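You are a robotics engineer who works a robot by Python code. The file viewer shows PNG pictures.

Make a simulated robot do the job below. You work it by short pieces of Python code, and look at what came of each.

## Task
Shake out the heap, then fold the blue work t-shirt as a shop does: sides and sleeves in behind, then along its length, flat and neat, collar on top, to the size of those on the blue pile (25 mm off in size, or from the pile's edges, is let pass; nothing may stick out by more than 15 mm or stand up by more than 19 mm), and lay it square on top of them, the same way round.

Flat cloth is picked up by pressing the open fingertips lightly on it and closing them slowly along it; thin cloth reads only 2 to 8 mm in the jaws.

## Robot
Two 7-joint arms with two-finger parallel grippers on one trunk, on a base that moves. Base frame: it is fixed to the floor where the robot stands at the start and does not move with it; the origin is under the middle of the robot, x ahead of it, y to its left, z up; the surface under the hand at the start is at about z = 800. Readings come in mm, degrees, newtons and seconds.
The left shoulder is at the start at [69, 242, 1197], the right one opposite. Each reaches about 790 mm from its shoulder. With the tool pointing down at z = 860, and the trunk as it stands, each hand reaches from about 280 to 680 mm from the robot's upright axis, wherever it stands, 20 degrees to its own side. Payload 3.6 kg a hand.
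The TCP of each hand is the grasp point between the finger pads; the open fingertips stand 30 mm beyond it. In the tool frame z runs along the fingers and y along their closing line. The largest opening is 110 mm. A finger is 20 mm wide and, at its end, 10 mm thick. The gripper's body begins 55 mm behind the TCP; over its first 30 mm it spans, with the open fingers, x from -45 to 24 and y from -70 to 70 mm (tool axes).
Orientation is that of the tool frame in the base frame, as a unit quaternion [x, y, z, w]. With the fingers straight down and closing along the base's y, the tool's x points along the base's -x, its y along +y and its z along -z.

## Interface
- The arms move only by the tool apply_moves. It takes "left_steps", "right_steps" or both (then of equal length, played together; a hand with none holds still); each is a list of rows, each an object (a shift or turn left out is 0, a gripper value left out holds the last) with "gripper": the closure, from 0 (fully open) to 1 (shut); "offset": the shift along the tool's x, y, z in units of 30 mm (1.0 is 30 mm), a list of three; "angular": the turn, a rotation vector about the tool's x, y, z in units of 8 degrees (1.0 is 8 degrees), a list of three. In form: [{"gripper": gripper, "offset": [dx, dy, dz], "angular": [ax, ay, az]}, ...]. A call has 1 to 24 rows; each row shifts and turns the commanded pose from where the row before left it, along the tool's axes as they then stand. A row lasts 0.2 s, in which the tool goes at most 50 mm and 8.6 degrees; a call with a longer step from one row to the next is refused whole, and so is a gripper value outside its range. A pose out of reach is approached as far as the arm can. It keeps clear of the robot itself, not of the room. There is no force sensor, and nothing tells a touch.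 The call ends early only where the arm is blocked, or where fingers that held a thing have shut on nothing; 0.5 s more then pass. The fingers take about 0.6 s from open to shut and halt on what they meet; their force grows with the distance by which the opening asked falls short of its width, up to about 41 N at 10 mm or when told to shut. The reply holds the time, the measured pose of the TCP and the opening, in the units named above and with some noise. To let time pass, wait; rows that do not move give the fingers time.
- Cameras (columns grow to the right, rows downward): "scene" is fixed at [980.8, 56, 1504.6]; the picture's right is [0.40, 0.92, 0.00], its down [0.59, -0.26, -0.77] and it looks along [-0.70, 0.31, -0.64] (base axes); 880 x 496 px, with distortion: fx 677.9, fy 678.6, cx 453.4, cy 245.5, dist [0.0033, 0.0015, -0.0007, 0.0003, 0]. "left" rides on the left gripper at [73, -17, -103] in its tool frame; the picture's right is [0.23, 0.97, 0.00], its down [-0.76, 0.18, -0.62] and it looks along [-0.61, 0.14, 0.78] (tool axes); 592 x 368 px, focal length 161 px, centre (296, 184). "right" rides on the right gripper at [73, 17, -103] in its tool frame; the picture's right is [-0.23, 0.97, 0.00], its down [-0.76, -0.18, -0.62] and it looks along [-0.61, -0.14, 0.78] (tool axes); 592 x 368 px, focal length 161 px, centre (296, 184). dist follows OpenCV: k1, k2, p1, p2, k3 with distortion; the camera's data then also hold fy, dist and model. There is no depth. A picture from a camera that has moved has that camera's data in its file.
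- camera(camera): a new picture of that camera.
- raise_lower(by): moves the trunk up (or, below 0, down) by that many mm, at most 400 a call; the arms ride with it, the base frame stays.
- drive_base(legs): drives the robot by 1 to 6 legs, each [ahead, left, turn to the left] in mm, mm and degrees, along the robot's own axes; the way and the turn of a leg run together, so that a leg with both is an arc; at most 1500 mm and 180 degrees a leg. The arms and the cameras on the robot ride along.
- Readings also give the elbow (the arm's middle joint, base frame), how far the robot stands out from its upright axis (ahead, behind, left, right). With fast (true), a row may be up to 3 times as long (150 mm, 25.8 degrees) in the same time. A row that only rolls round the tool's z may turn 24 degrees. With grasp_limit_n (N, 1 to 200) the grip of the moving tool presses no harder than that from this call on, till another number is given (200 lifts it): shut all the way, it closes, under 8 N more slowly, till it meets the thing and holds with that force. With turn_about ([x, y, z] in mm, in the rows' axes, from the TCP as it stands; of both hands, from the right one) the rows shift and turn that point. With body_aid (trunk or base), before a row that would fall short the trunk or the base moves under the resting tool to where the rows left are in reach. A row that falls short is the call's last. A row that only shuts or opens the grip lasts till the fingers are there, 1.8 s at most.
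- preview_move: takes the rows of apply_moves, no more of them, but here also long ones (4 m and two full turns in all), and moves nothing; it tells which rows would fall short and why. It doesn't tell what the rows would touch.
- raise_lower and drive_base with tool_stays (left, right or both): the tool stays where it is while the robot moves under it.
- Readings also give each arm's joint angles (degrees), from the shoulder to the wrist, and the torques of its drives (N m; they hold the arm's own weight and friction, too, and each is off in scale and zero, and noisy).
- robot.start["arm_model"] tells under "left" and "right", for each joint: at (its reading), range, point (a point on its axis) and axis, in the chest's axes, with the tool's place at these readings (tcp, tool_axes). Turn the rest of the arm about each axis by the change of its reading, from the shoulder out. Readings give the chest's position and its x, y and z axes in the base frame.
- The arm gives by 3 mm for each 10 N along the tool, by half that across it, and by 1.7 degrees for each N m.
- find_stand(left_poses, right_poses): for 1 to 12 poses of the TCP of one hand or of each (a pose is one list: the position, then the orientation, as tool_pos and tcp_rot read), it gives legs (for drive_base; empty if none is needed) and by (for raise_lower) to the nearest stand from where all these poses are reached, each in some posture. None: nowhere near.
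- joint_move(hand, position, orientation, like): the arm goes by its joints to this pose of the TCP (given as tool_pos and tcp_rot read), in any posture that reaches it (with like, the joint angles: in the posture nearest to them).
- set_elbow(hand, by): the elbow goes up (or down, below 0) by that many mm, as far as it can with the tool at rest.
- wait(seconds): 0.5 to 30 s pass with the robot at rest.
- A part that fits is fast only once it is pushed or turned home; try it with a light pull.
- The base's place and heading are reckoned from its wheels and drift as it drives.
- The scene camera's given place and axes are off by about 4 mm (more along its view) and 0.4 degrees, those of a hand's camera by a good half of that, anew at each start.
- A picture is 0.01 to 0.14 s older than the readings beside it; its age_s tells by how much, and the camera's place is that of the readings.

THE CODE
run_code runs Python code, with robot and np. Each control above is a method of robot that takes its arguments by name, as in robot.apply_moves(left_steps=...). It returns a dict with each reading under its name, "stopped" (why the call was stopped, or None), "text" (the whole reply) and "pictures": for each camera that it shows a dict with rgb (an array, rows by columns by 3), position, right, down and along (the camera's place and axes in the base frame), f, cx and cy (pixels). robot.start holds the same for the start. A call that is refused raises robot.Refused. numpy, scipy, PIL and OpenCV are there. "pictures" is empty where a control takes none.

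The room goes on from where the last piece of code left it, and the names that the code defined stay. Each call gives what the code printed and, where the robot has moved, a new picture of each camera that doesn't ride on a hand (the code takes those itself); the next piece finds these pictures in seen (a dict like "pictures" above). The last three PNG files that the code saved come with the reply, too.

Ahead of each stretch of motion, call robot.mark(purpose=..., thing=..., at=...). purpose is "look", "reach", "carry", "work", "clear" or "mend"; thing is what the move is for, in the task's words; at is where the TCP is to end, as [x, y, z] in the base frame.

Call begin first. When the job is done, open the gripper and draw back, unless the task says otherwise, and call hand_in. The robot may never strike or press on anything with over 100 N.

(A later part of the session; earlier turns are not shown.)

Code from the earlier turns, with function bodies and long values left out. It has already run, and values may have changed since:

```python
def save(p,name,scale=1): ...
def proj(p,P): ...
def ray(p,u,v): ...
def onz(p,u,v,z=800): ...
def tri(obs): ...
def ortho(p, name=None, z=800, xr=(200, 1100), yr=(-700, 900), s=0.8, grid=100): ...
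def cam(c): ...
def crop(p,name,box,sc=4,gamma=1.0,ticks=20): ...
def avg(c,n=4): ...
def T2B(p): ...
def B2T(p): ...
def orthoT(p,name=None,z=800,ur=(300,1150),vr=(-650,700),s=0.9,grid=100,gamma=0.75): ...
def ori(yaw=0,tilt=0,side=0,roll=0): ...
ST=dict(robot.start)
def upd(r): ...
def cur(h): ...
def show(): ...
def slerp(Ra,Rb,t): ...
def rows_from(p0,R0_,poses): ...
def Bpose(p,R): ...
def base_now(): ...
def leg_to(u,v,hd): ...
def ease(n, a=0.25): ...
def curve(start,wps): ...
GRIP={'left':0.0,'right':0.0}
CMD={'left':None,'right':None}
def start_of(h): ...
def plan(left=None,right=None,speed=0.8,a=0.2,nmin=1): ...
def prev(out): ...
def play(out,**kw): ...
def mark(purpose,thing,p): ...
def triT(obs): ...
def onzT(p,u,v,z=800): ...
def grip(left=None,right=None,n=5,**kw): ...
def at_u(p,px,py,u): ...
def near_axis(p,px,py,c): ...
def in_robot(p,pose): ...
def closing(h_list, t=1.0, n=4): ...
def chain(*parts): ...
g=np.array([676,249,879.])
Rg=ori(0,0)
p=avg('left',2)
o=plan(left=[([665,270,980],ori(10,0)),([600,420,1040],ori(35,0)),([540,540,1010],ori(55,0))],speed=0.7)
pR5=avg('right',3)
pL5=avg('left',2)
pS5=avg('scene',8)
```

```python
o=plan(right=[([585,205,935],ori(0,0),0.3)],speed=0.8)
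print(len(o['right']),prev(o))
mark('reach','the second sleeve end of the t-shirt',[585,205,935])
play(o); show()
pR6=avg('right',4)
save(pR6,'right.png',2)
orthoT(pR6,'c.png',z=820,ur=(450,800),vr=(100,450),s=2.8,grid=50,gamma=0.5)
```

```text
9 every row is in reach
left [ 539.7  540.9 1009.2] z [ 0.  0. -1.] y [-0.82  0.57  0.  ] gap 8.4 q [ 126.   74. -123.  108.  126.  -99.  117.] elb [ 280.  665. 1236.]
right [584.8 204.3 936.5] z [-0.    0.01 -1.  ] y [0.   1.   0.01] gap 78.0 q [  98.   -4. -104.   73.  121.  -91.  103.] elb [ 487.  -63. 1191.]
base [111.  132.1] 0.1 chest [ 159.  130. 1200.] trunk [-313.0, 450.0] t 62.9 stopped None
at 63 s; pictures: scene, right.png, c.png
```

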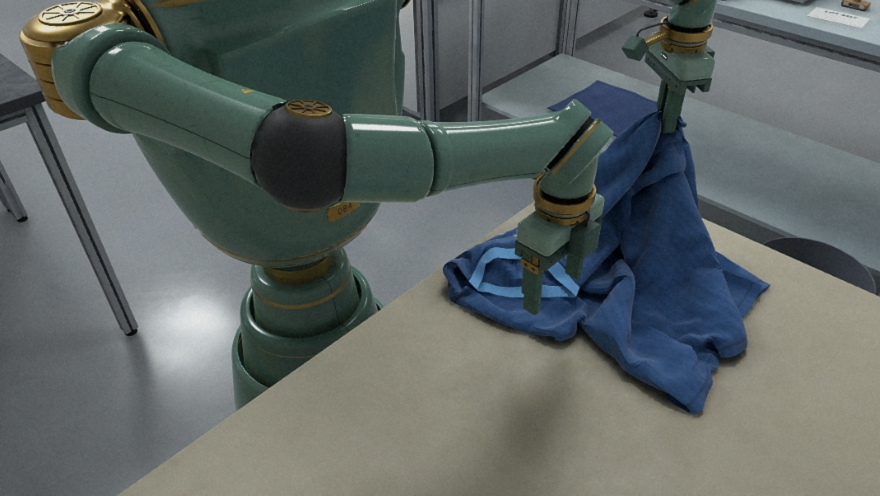

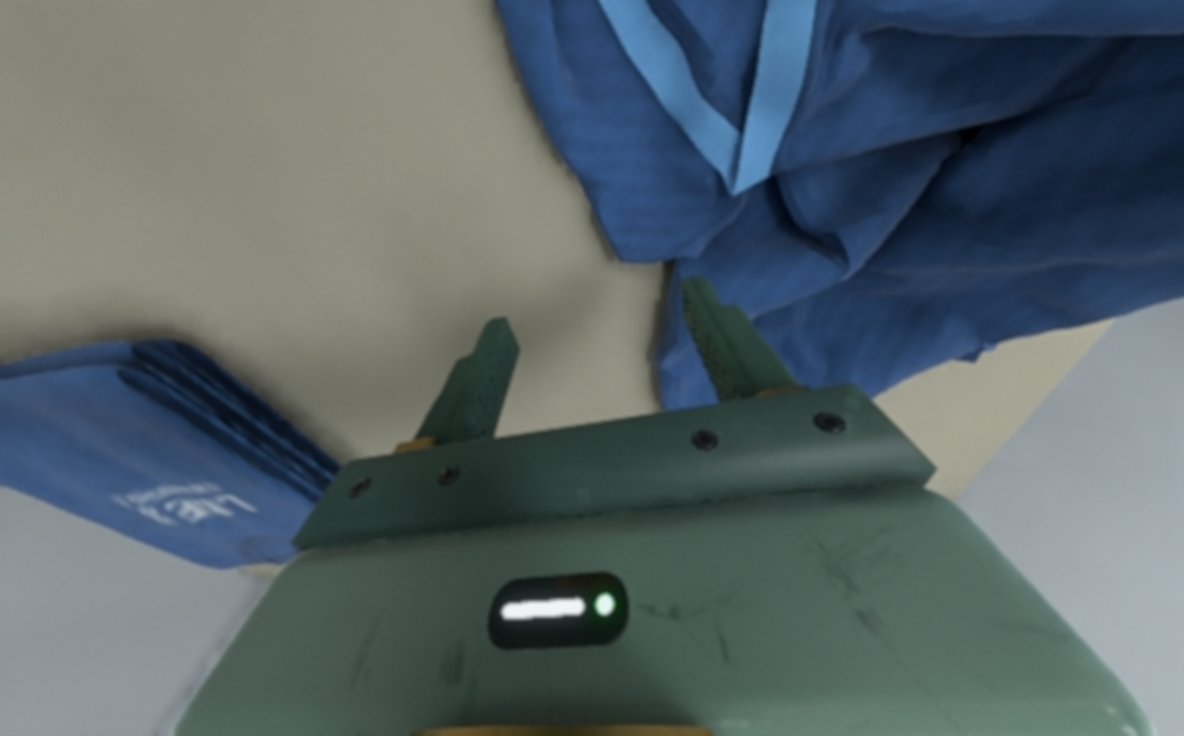

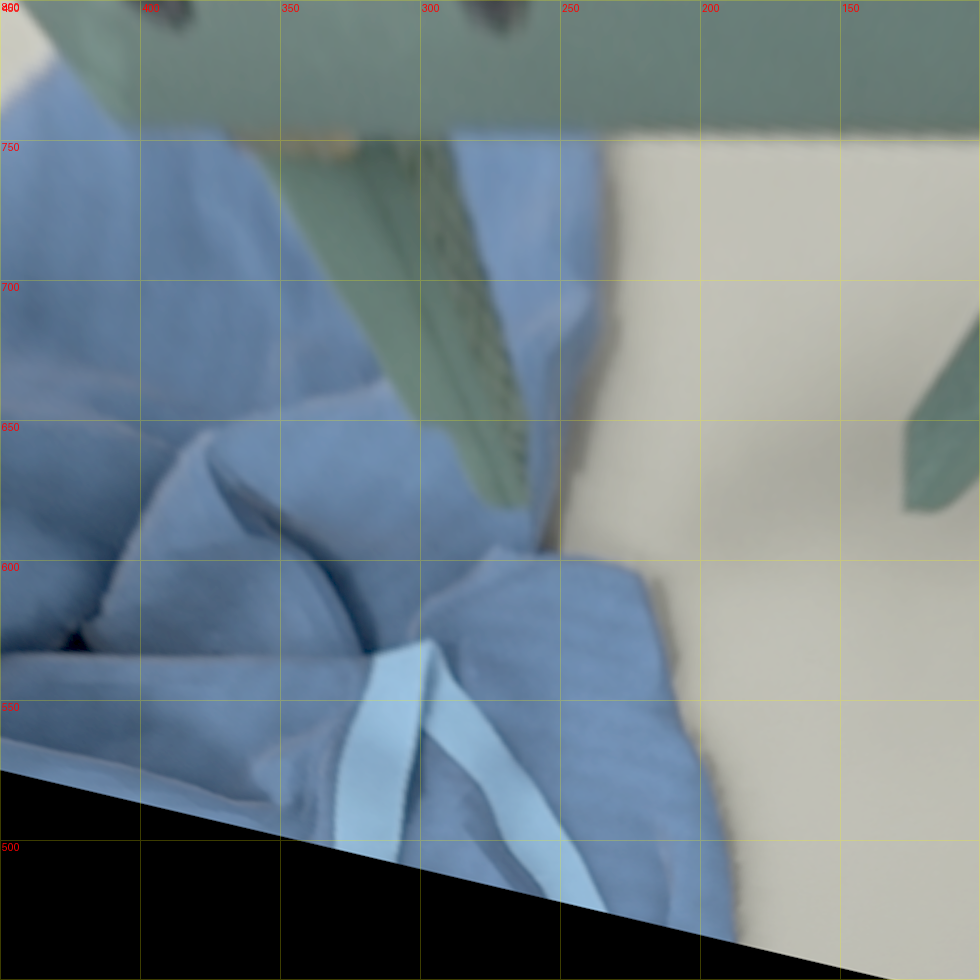

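```python
def shut(hs,n=4,t=1.0,lift=0.0):
    """closing rows; the tool eases up by `lift` mm meanwhile"""
    out={}
    for h in hs:
        p,R,g0=start_of(h)
        out[h]=[(p+np.array([0,0,lift*(i+1)/n]),R,g) for i,g in enumerate(np.linspace(g0,t,n+1)[1:])]
    return out
g=np.array([582,233,832.]);Rg=ori(-10,0)
o=chain(lambda:plan(right=[(g+[0,0,45],Rg,0.48),(g,Rg,0.48)],speed=0.5),lambda:shut(['right'],n=1))
print(len(o['right']),prev(o))
mark('reach','the second sleeve end of the t-shirt',g)
play(o); show()
p=avg('right',2); save(p,'right.png',2)
```

```text
6 every row is in reach
left [ 539.3  540.8 1009.3] z [ 0.  0. -1.] y [-0.82  0.57  0.  ] gap 8.4 q [ 126.   74. -123.  108.  126.  -99.  117.] elb [ 280.  665. 1236.]
right [581.7 233.7 833.6] z [ 0.01  0.   -1.  ] y [0.17 0.99 0.01] gap 3.8 q [  85.  -13. -109.   56.  112.  -83.  105.] elb [ 467.  -15. 1123.]
base [111.  132.1] 0.1 chest [ 159.  130. 1200.] trunk [-313.0, 450.0] t 65.5 stopped None
at 66 s; pictures: scene, right.png
```

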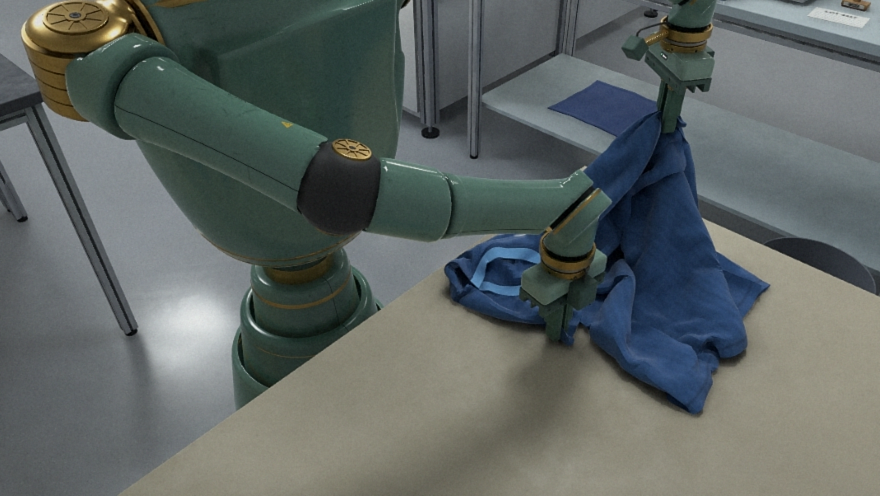

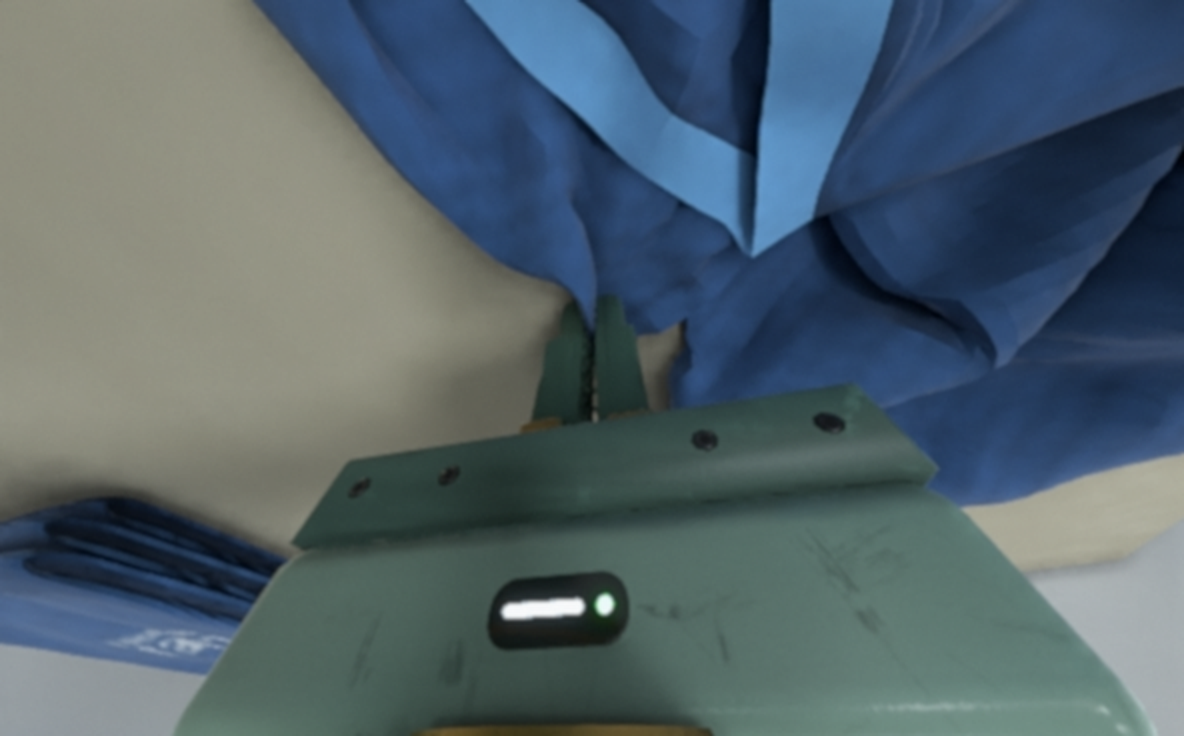

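```python
o=plan(right=[([575,205,930],ori(-15,0)),([580,20,1160],ori(-40,10))],left=[([590,500,1160],ori(40,10))],speed=0.7)
print(len(o['right']),prev(o))
mark('work','lift and spread the t-shirt by its sleeves',[580,20,1160])
play(o); show()
p=avg('right',2); save(p,'right.png',2)
p=avg('left',2); save(p,'left.png',2)
```

```text
12 every row is in reach
right off by [1.7 1.9 0. ]
left [ 590.   500.6 1160.3] z [ 0.14  0.1  -0.99] y [-0.64  0.77 -0.01] gap 8.4 q [ 139.   60. -116.  101.  140. -116.  115.] elb [ 320.  630. 1303.]
right [ 581.7   21.9 1160. ] z [ 0.13 -0.12 -0.98] y [ 0.64  0.77 -0.01] gap 3.8 q [ 134.   24. -109.   98.  146. -105.  141.] elb [ 423. -212. 1366.]
base [111.  132.1] 0.1 chest [ 159.  130. 1199.] trunk [-313.0, 450.0] t 68.5 stopped None
at 70 s; pictures: scene, right.png, left.png
```

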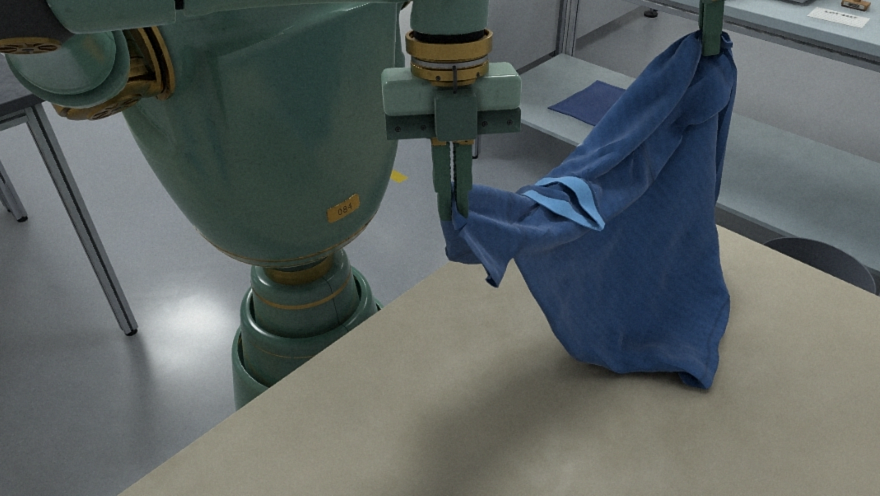

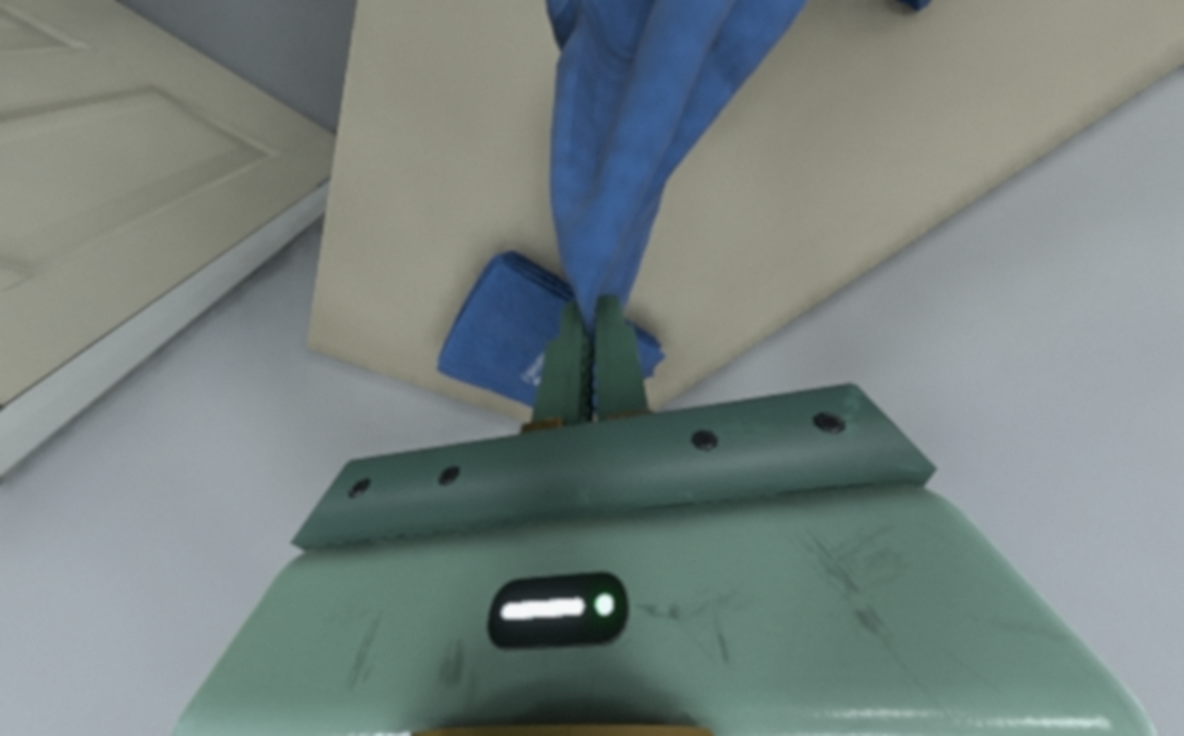

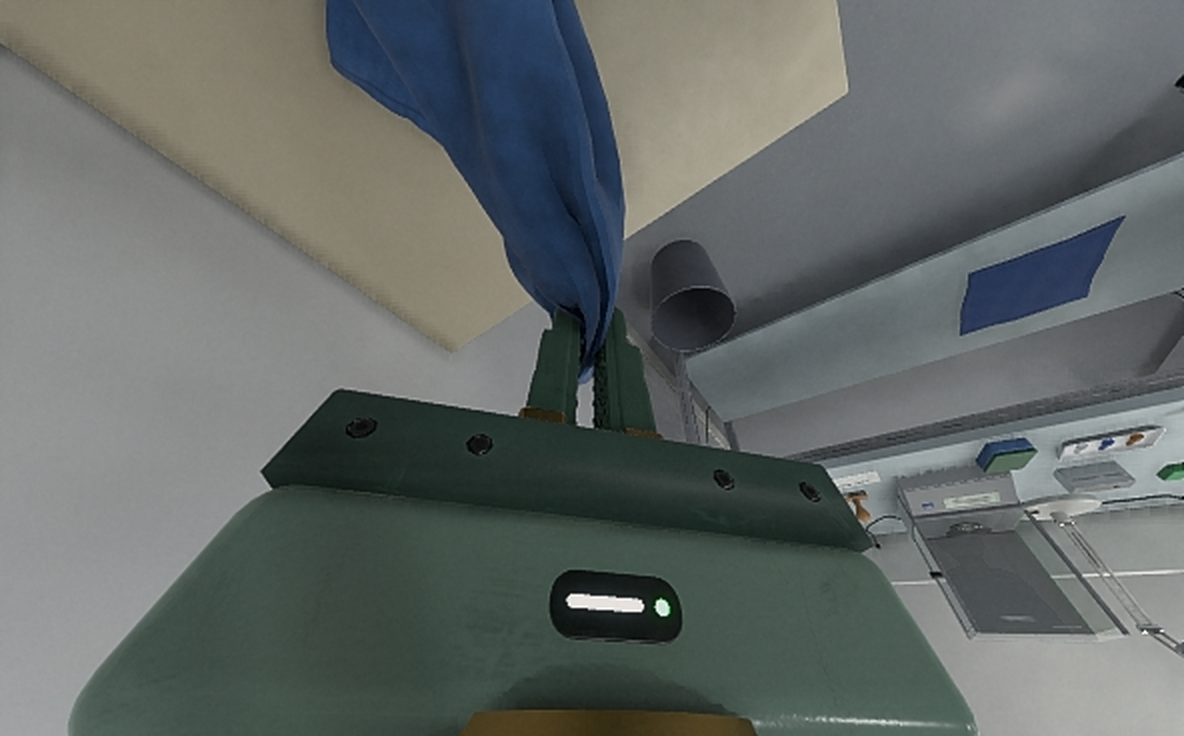

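```python
pS6=avg('scene',4)
crop(pS6,'a.png',(420,0,760,400),2.8,0.5)
pts=np.array([at_u(pS6,x,y,575) for x,y in [(468,187),(495,189),(520,192),(550,174),(585,142),(620,102),(660,58),(697,33)]]);print(pts,np.linalg.norm(np.diff(pts,axis=0),axis=1).sum())
print(proj(pS6,T2B(cur('right')[0])),proj(pS6,T2B(cur('left')[0])))
```

```text
[[ 575.   59. 1136.]
 [ 575.  100. 1112.]
 [ 575.  142. 1087.]
 [ 575.  195. 1083.]
 [ 575.  260. 1095.]
 [ 575.  326. 1120.]
 [ 575.  407. 1148.]
 [ 575.  499. 1152.]] 464.0005231270043
[445.68697614 185.26761722] [710.0074959   29.17803145]
at 70 s; pictures: a.png
```

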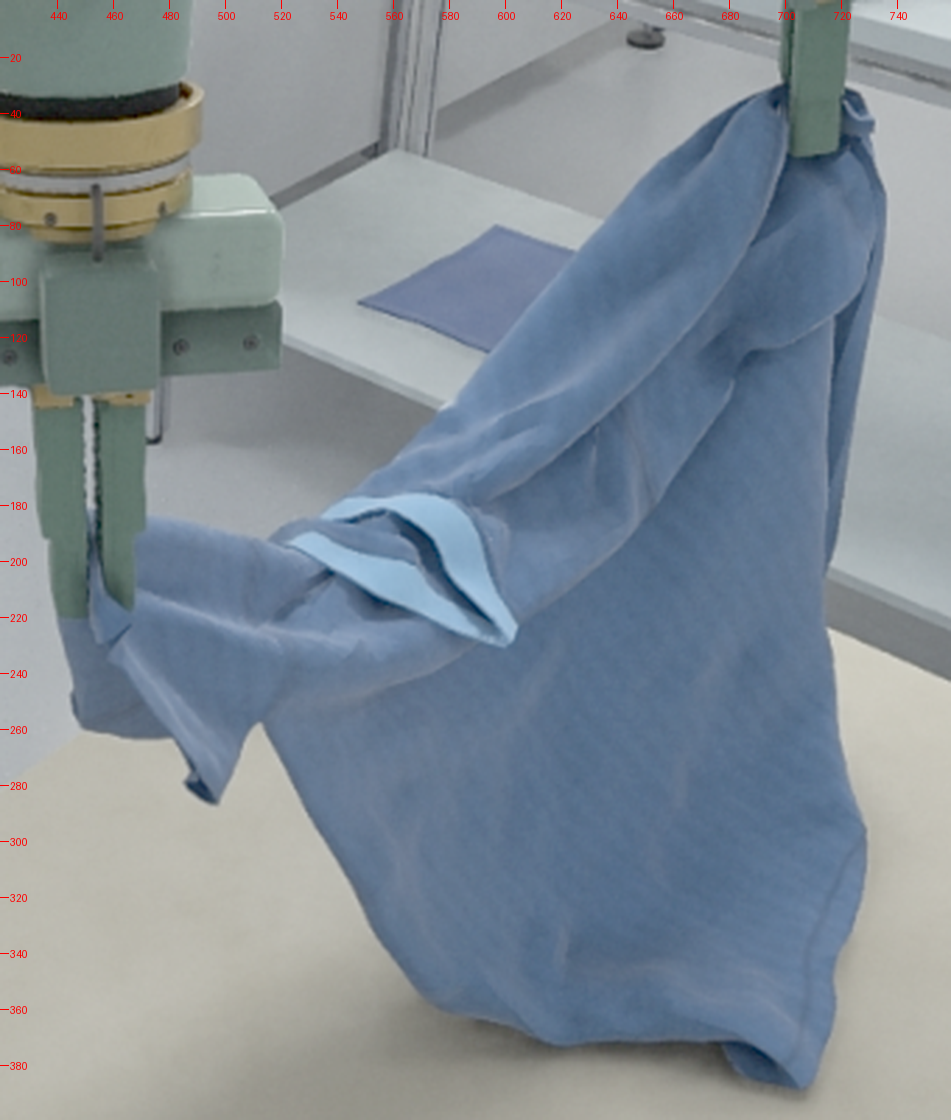

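```python
o=plan(right=[([585,-15,1460],ori(-25,45))],left=[([585,515,1460],ori(25,45))],speed=0.7)
print(len(o['right']),prev(o))
mark('work','lift and spread the t-shirt by its sleeves',[585,-15,1460])
play(o); show(); print(ST['left_joint torques'],ST['right_joint torques'])
p=avg('right',2); save(p,'right.png',2)
p=avg('left',2); save(p,'left.png',2)
```

```text
9 every row is in reach
left off by [ 1.2 -2.2  0.5]
left [ 586.2  512.8 1460.5] z [ 0.64  0.3  -0.71] y [-0.42  0.91  0.01] gap 8.4 q [ 158.   48.  -99.   80.  135. -134.   96.] elb [ 299.  582. 1395.]
right [ 583.1  -15.2 1459.8] z [ 0.64 -0.3  -0.7 ] y [ 0.43  0.9  -0.  ] gap 3.8 q [ 159.   18. -101.   75.  147. -132.  121.] elb [ 330. -179. 1463.]
base [111.  132.1] 0.1 chest [ 159.  130. 1199.] trunk [-313.0, 450.0] t 72.0 stopped None
[9.72, -4.94, 5.41, -2.16, -0.73, -0.23, -0.03] [10.81, 1.91, 2.17, -5.26, -0.75, -0.28, 0.04]
at 73 s; pictures: scene, right.png, left.png
```

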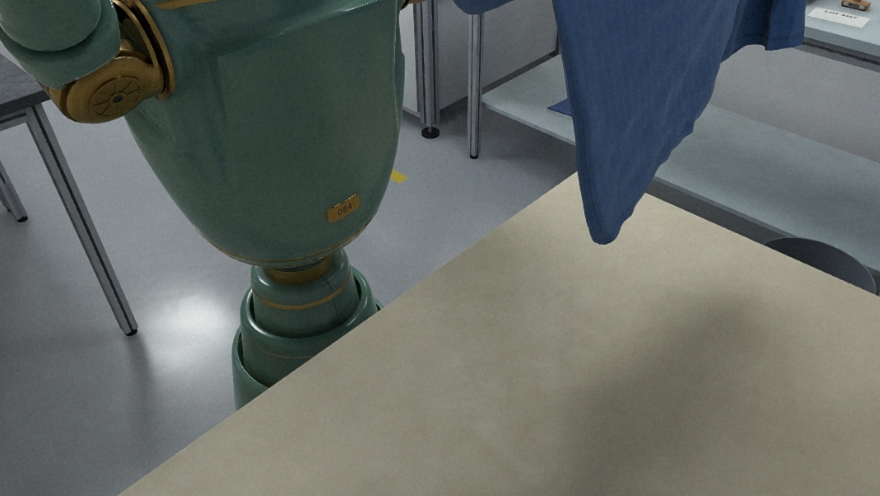

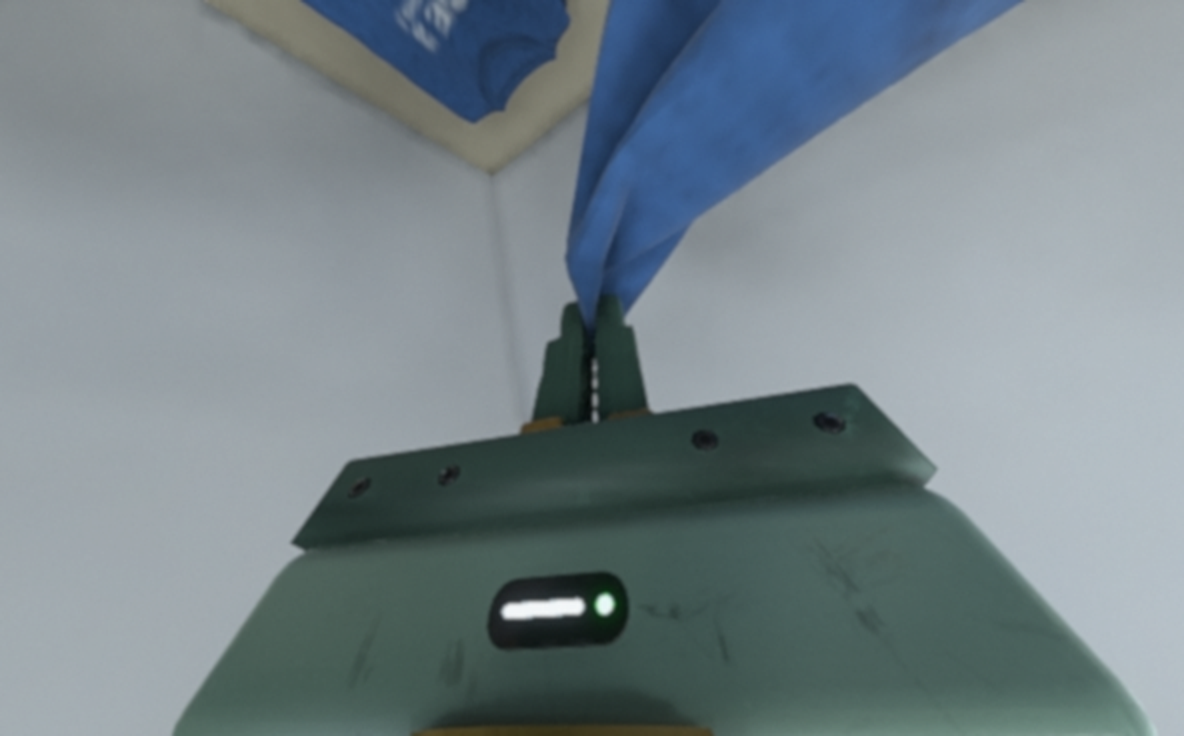

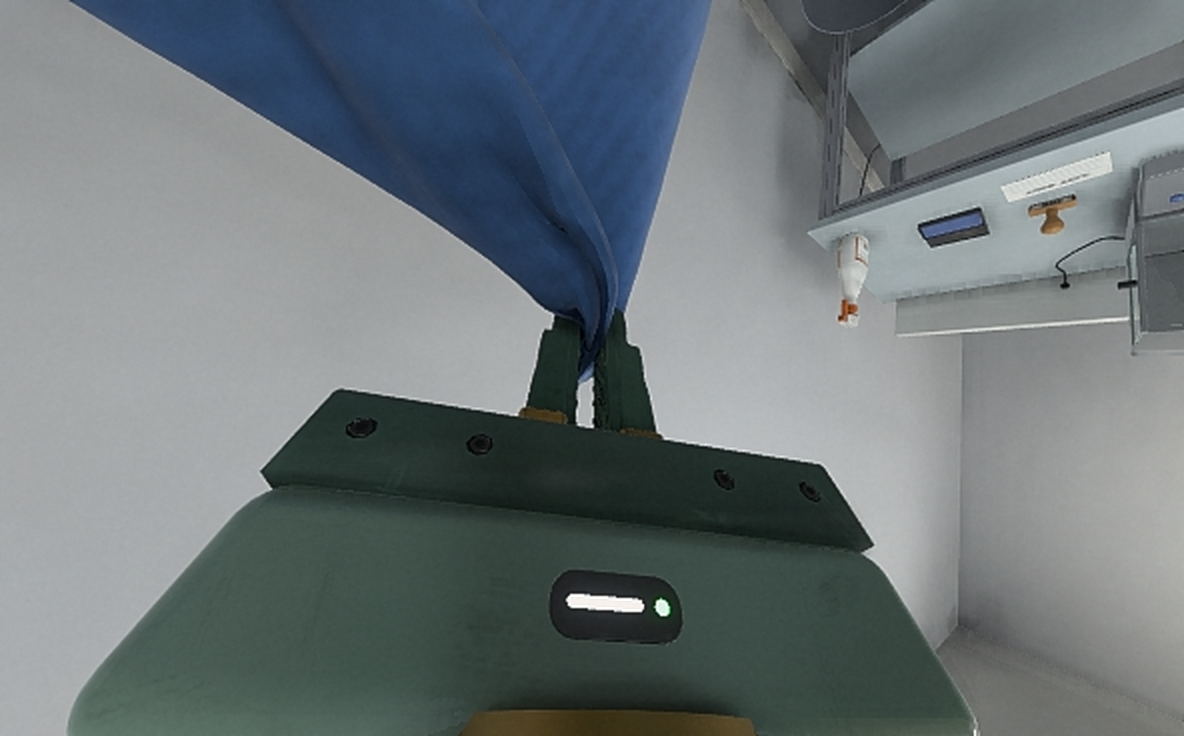

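```python
pS7=avg('scene',2)
print([at_u(pS7,x,y,600) for x,y in [(605,243),(800,45),(767,48),(722,65),(690,135),(555,0),(458,8)]])
o=plan(left=[([800,510,1330],ori(25,50)),([760,505,1130],ori(25,40)),([660,500,950],ori(30,20)),([550,497,850],ori(35,0))],
       right=[([790,-20,1330],ori(-25,50)),([730,-22,1130],ori(-25,40)),([610,-25,950],ori(-30,20)),([480,-27,850],ori(-35,0))],speed=0.97,a=0.12)
print(len(o['right']),prev(o))
```

```text
[array([600., 306., 931.]), array([ 600.,  877., 1022.]), array([ 600.,  711., 1070.]), array([ 600.,  547., 1099.]), array([ 600.,  499., 1011.]), array([ 600.,  136., 1298.]), array([ 600.,   17., 1324.])]
24 every row is in reach
at 74 s; pictures: scene
```

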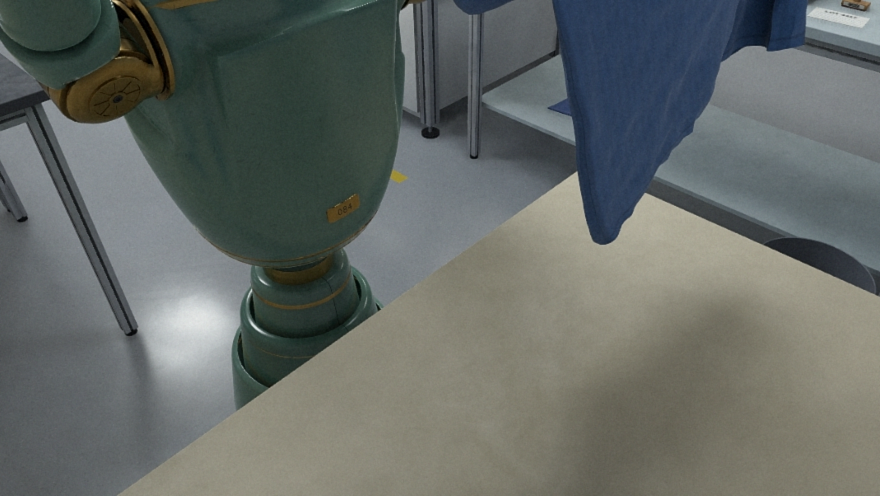

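```python
def pair(c,half,ang,z):
    a=np.radians(ang); d=np.array([np.sin(a),np.cos(a),0])*half; c=np.array([c[0],c[1],z]); return c+d,c-d
W=[((745,160),18,1340,50),((700,180),22,1140,40),((610,215),24,960,20),((520,250),24,852,0)]
L=[];Rr=[]
for c,ang,z,t in W:
    l,r=pair(c,264,ang,z); L.append((l,ori(25-ang*0.6,t))); Rr.append((r,ori(-25-ang*0.3,t)))
o=plan(left=L,right=Rr,speed=0.97,a=0.12)
t=prev(o);print(len(o['right']),t,L[-1][0],Rr[-1][0])
if 'every row' in t:
    mark('work','lay the t-shirt out flat, print down',Rr[-1][0])
    play(o); show()
    p=avg('right',2); save(p,'right.png',2)
    p=avg('left',2); save(p,'left.png',2)
```

```text
26 every row is in reach [627.37847377 491.17600082 852.        ] [412.62152623   8.82399918 852.        ]
left off by [-2.1  1.4  1.8]
right off by [-1.4  1.1  2.1]
left [625.3 492.5 853.8] z [-0.01 -0.   -1.  ] y [-0.19  0.98  0.  ] gap 8.0 q [  89.   53. -106.   83.  110.  -80.   64.] elb [ 384.  604. 1158.]
right [411.2   9.9 854.1] z [-0.  0. -1.] y [ 0.53  0.85 -0.  ] gap 3.8 q [  90.   32. -117.  131.   88.  -85.  161.] elb [ 452. -257. 1149.]
base [111.  132.1] 0.1 chest [ 159.  130. 1200.] trunk [-313.0, 450.0] t 80.0 stopped None
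at 80 s; pictures: scene, right.png, left.png
```

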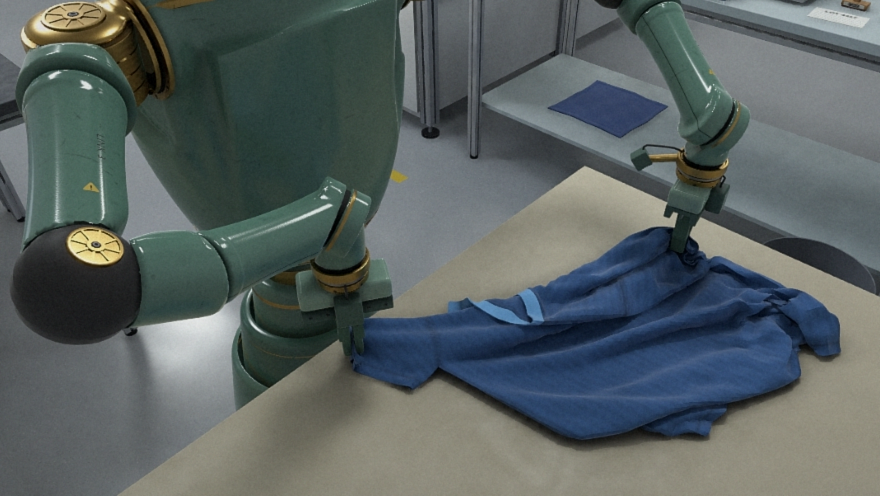

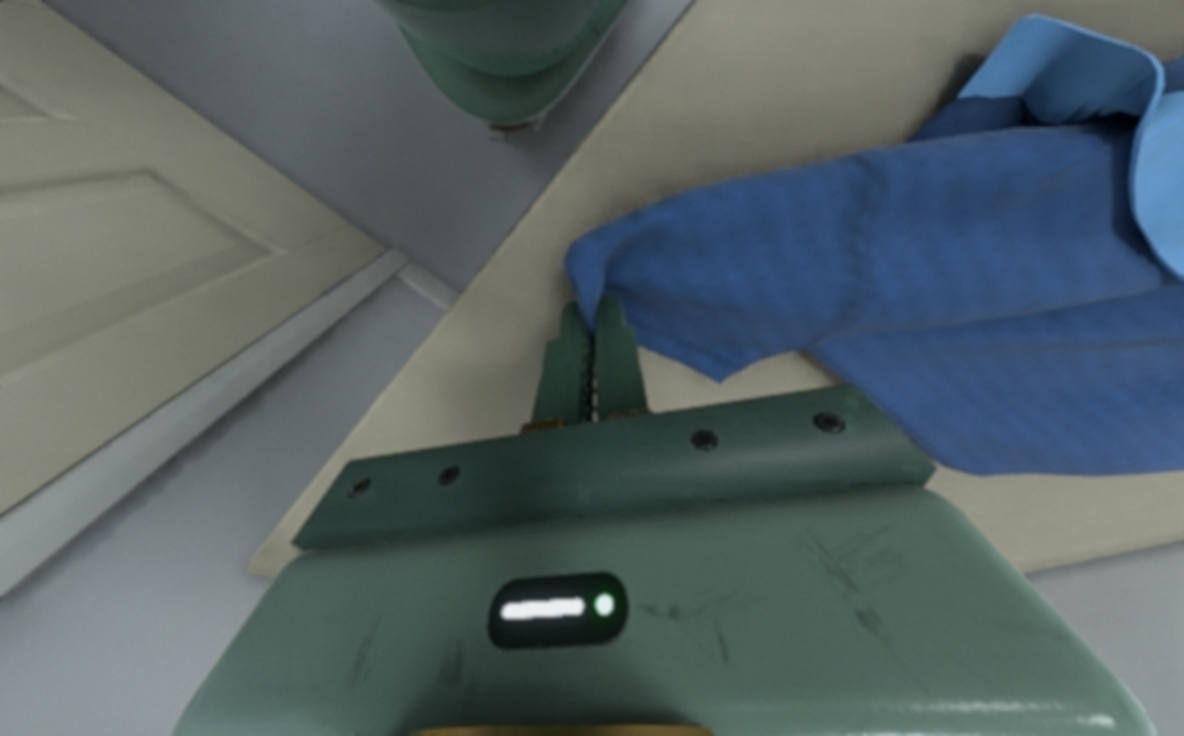

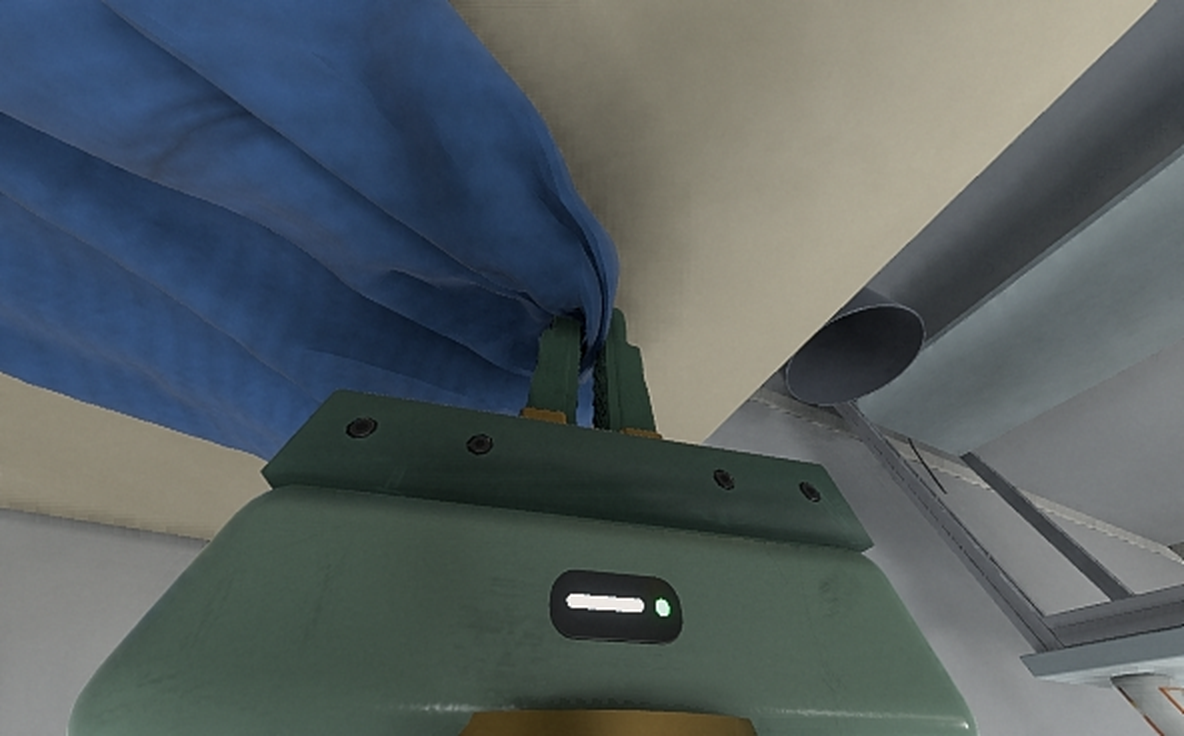

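```python
pS8=avg('scene',8);pL8=avg('left',4);pR8=avg('right',4)
orthoT(pS8,'a.png',z=812,ur=(340,950),vr=(-80,660),s=1.7,grid=50,gamma=0.5)
crop(pS8,'b.png',(490,205,770,365),4.5,0.45)
crop(pL8,'c.png',(0,0,340,240),3.5,0.55)
```

```text
at 80 s; pictures: a.png, b.png, c.png
```

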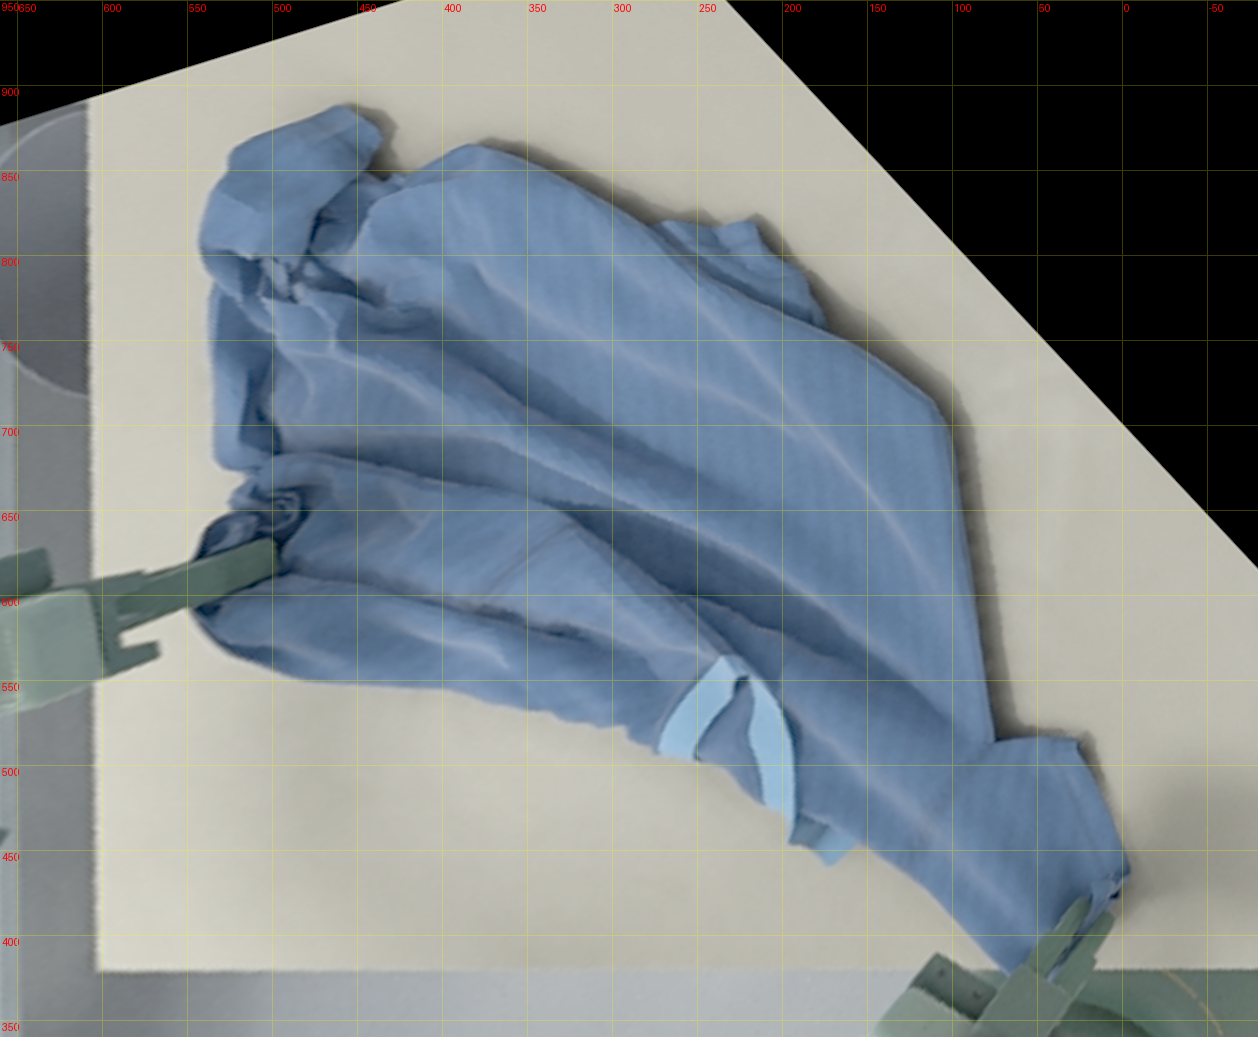

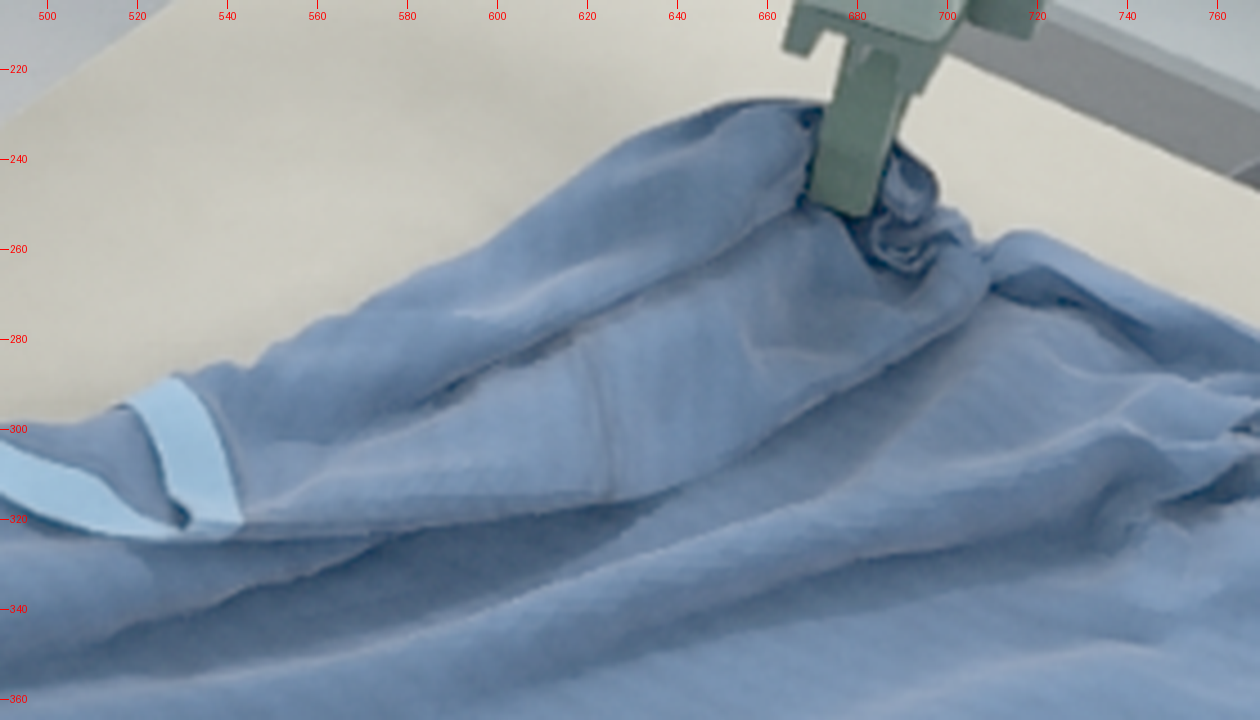

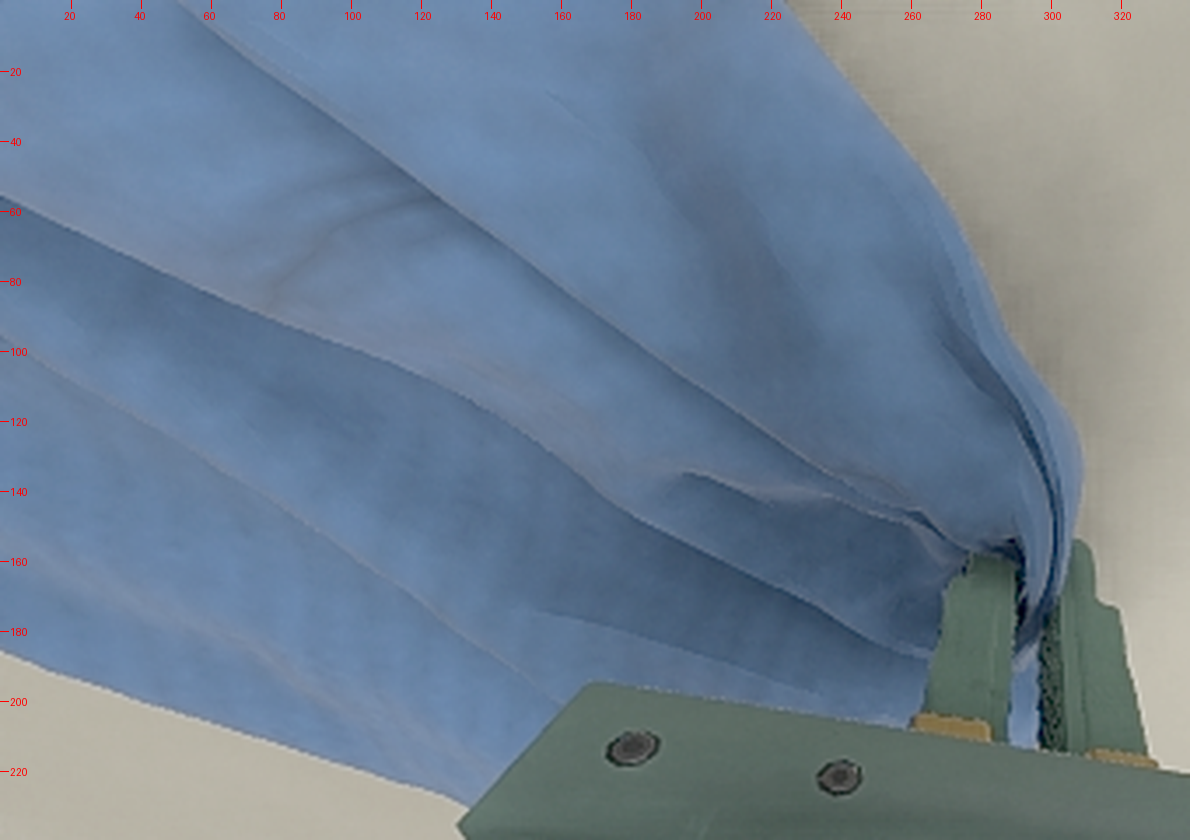

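```python
def enh(p,name,box,sc=5,lo=2,hi=98,ticks=20):
    a=(p['rgb'] if isinstance(p,dict) else p).astype(float)
    g=a.sum(-1)/3
    m=(a[...,2]>a[...,0]*1.35)&(g<85)
    sub=g[box[1]:box[3],box[0]:box[2]][m[box[1]:box[3],box[0]:box[2]]]
    l,h=np.percentile(sub,[lo,hi])
    out=np.clip((g-l)/(h-l),0,1)*230
    crop(np.repeat(out[...,None],3,-1).astype(np.uint8),name,box,sc,1.0,ticks)
pS8=avg('scene',16)
enh(pS8,'a.png',(335,270,565,420),5.5)
enh(pR8,'b.png',(260,0,592,250),3.6)
enh(pS8,'c.png',(500,215,850,445),3.6)
```

```text
at 80 s; pictures: a.png, b.png, c.png
```

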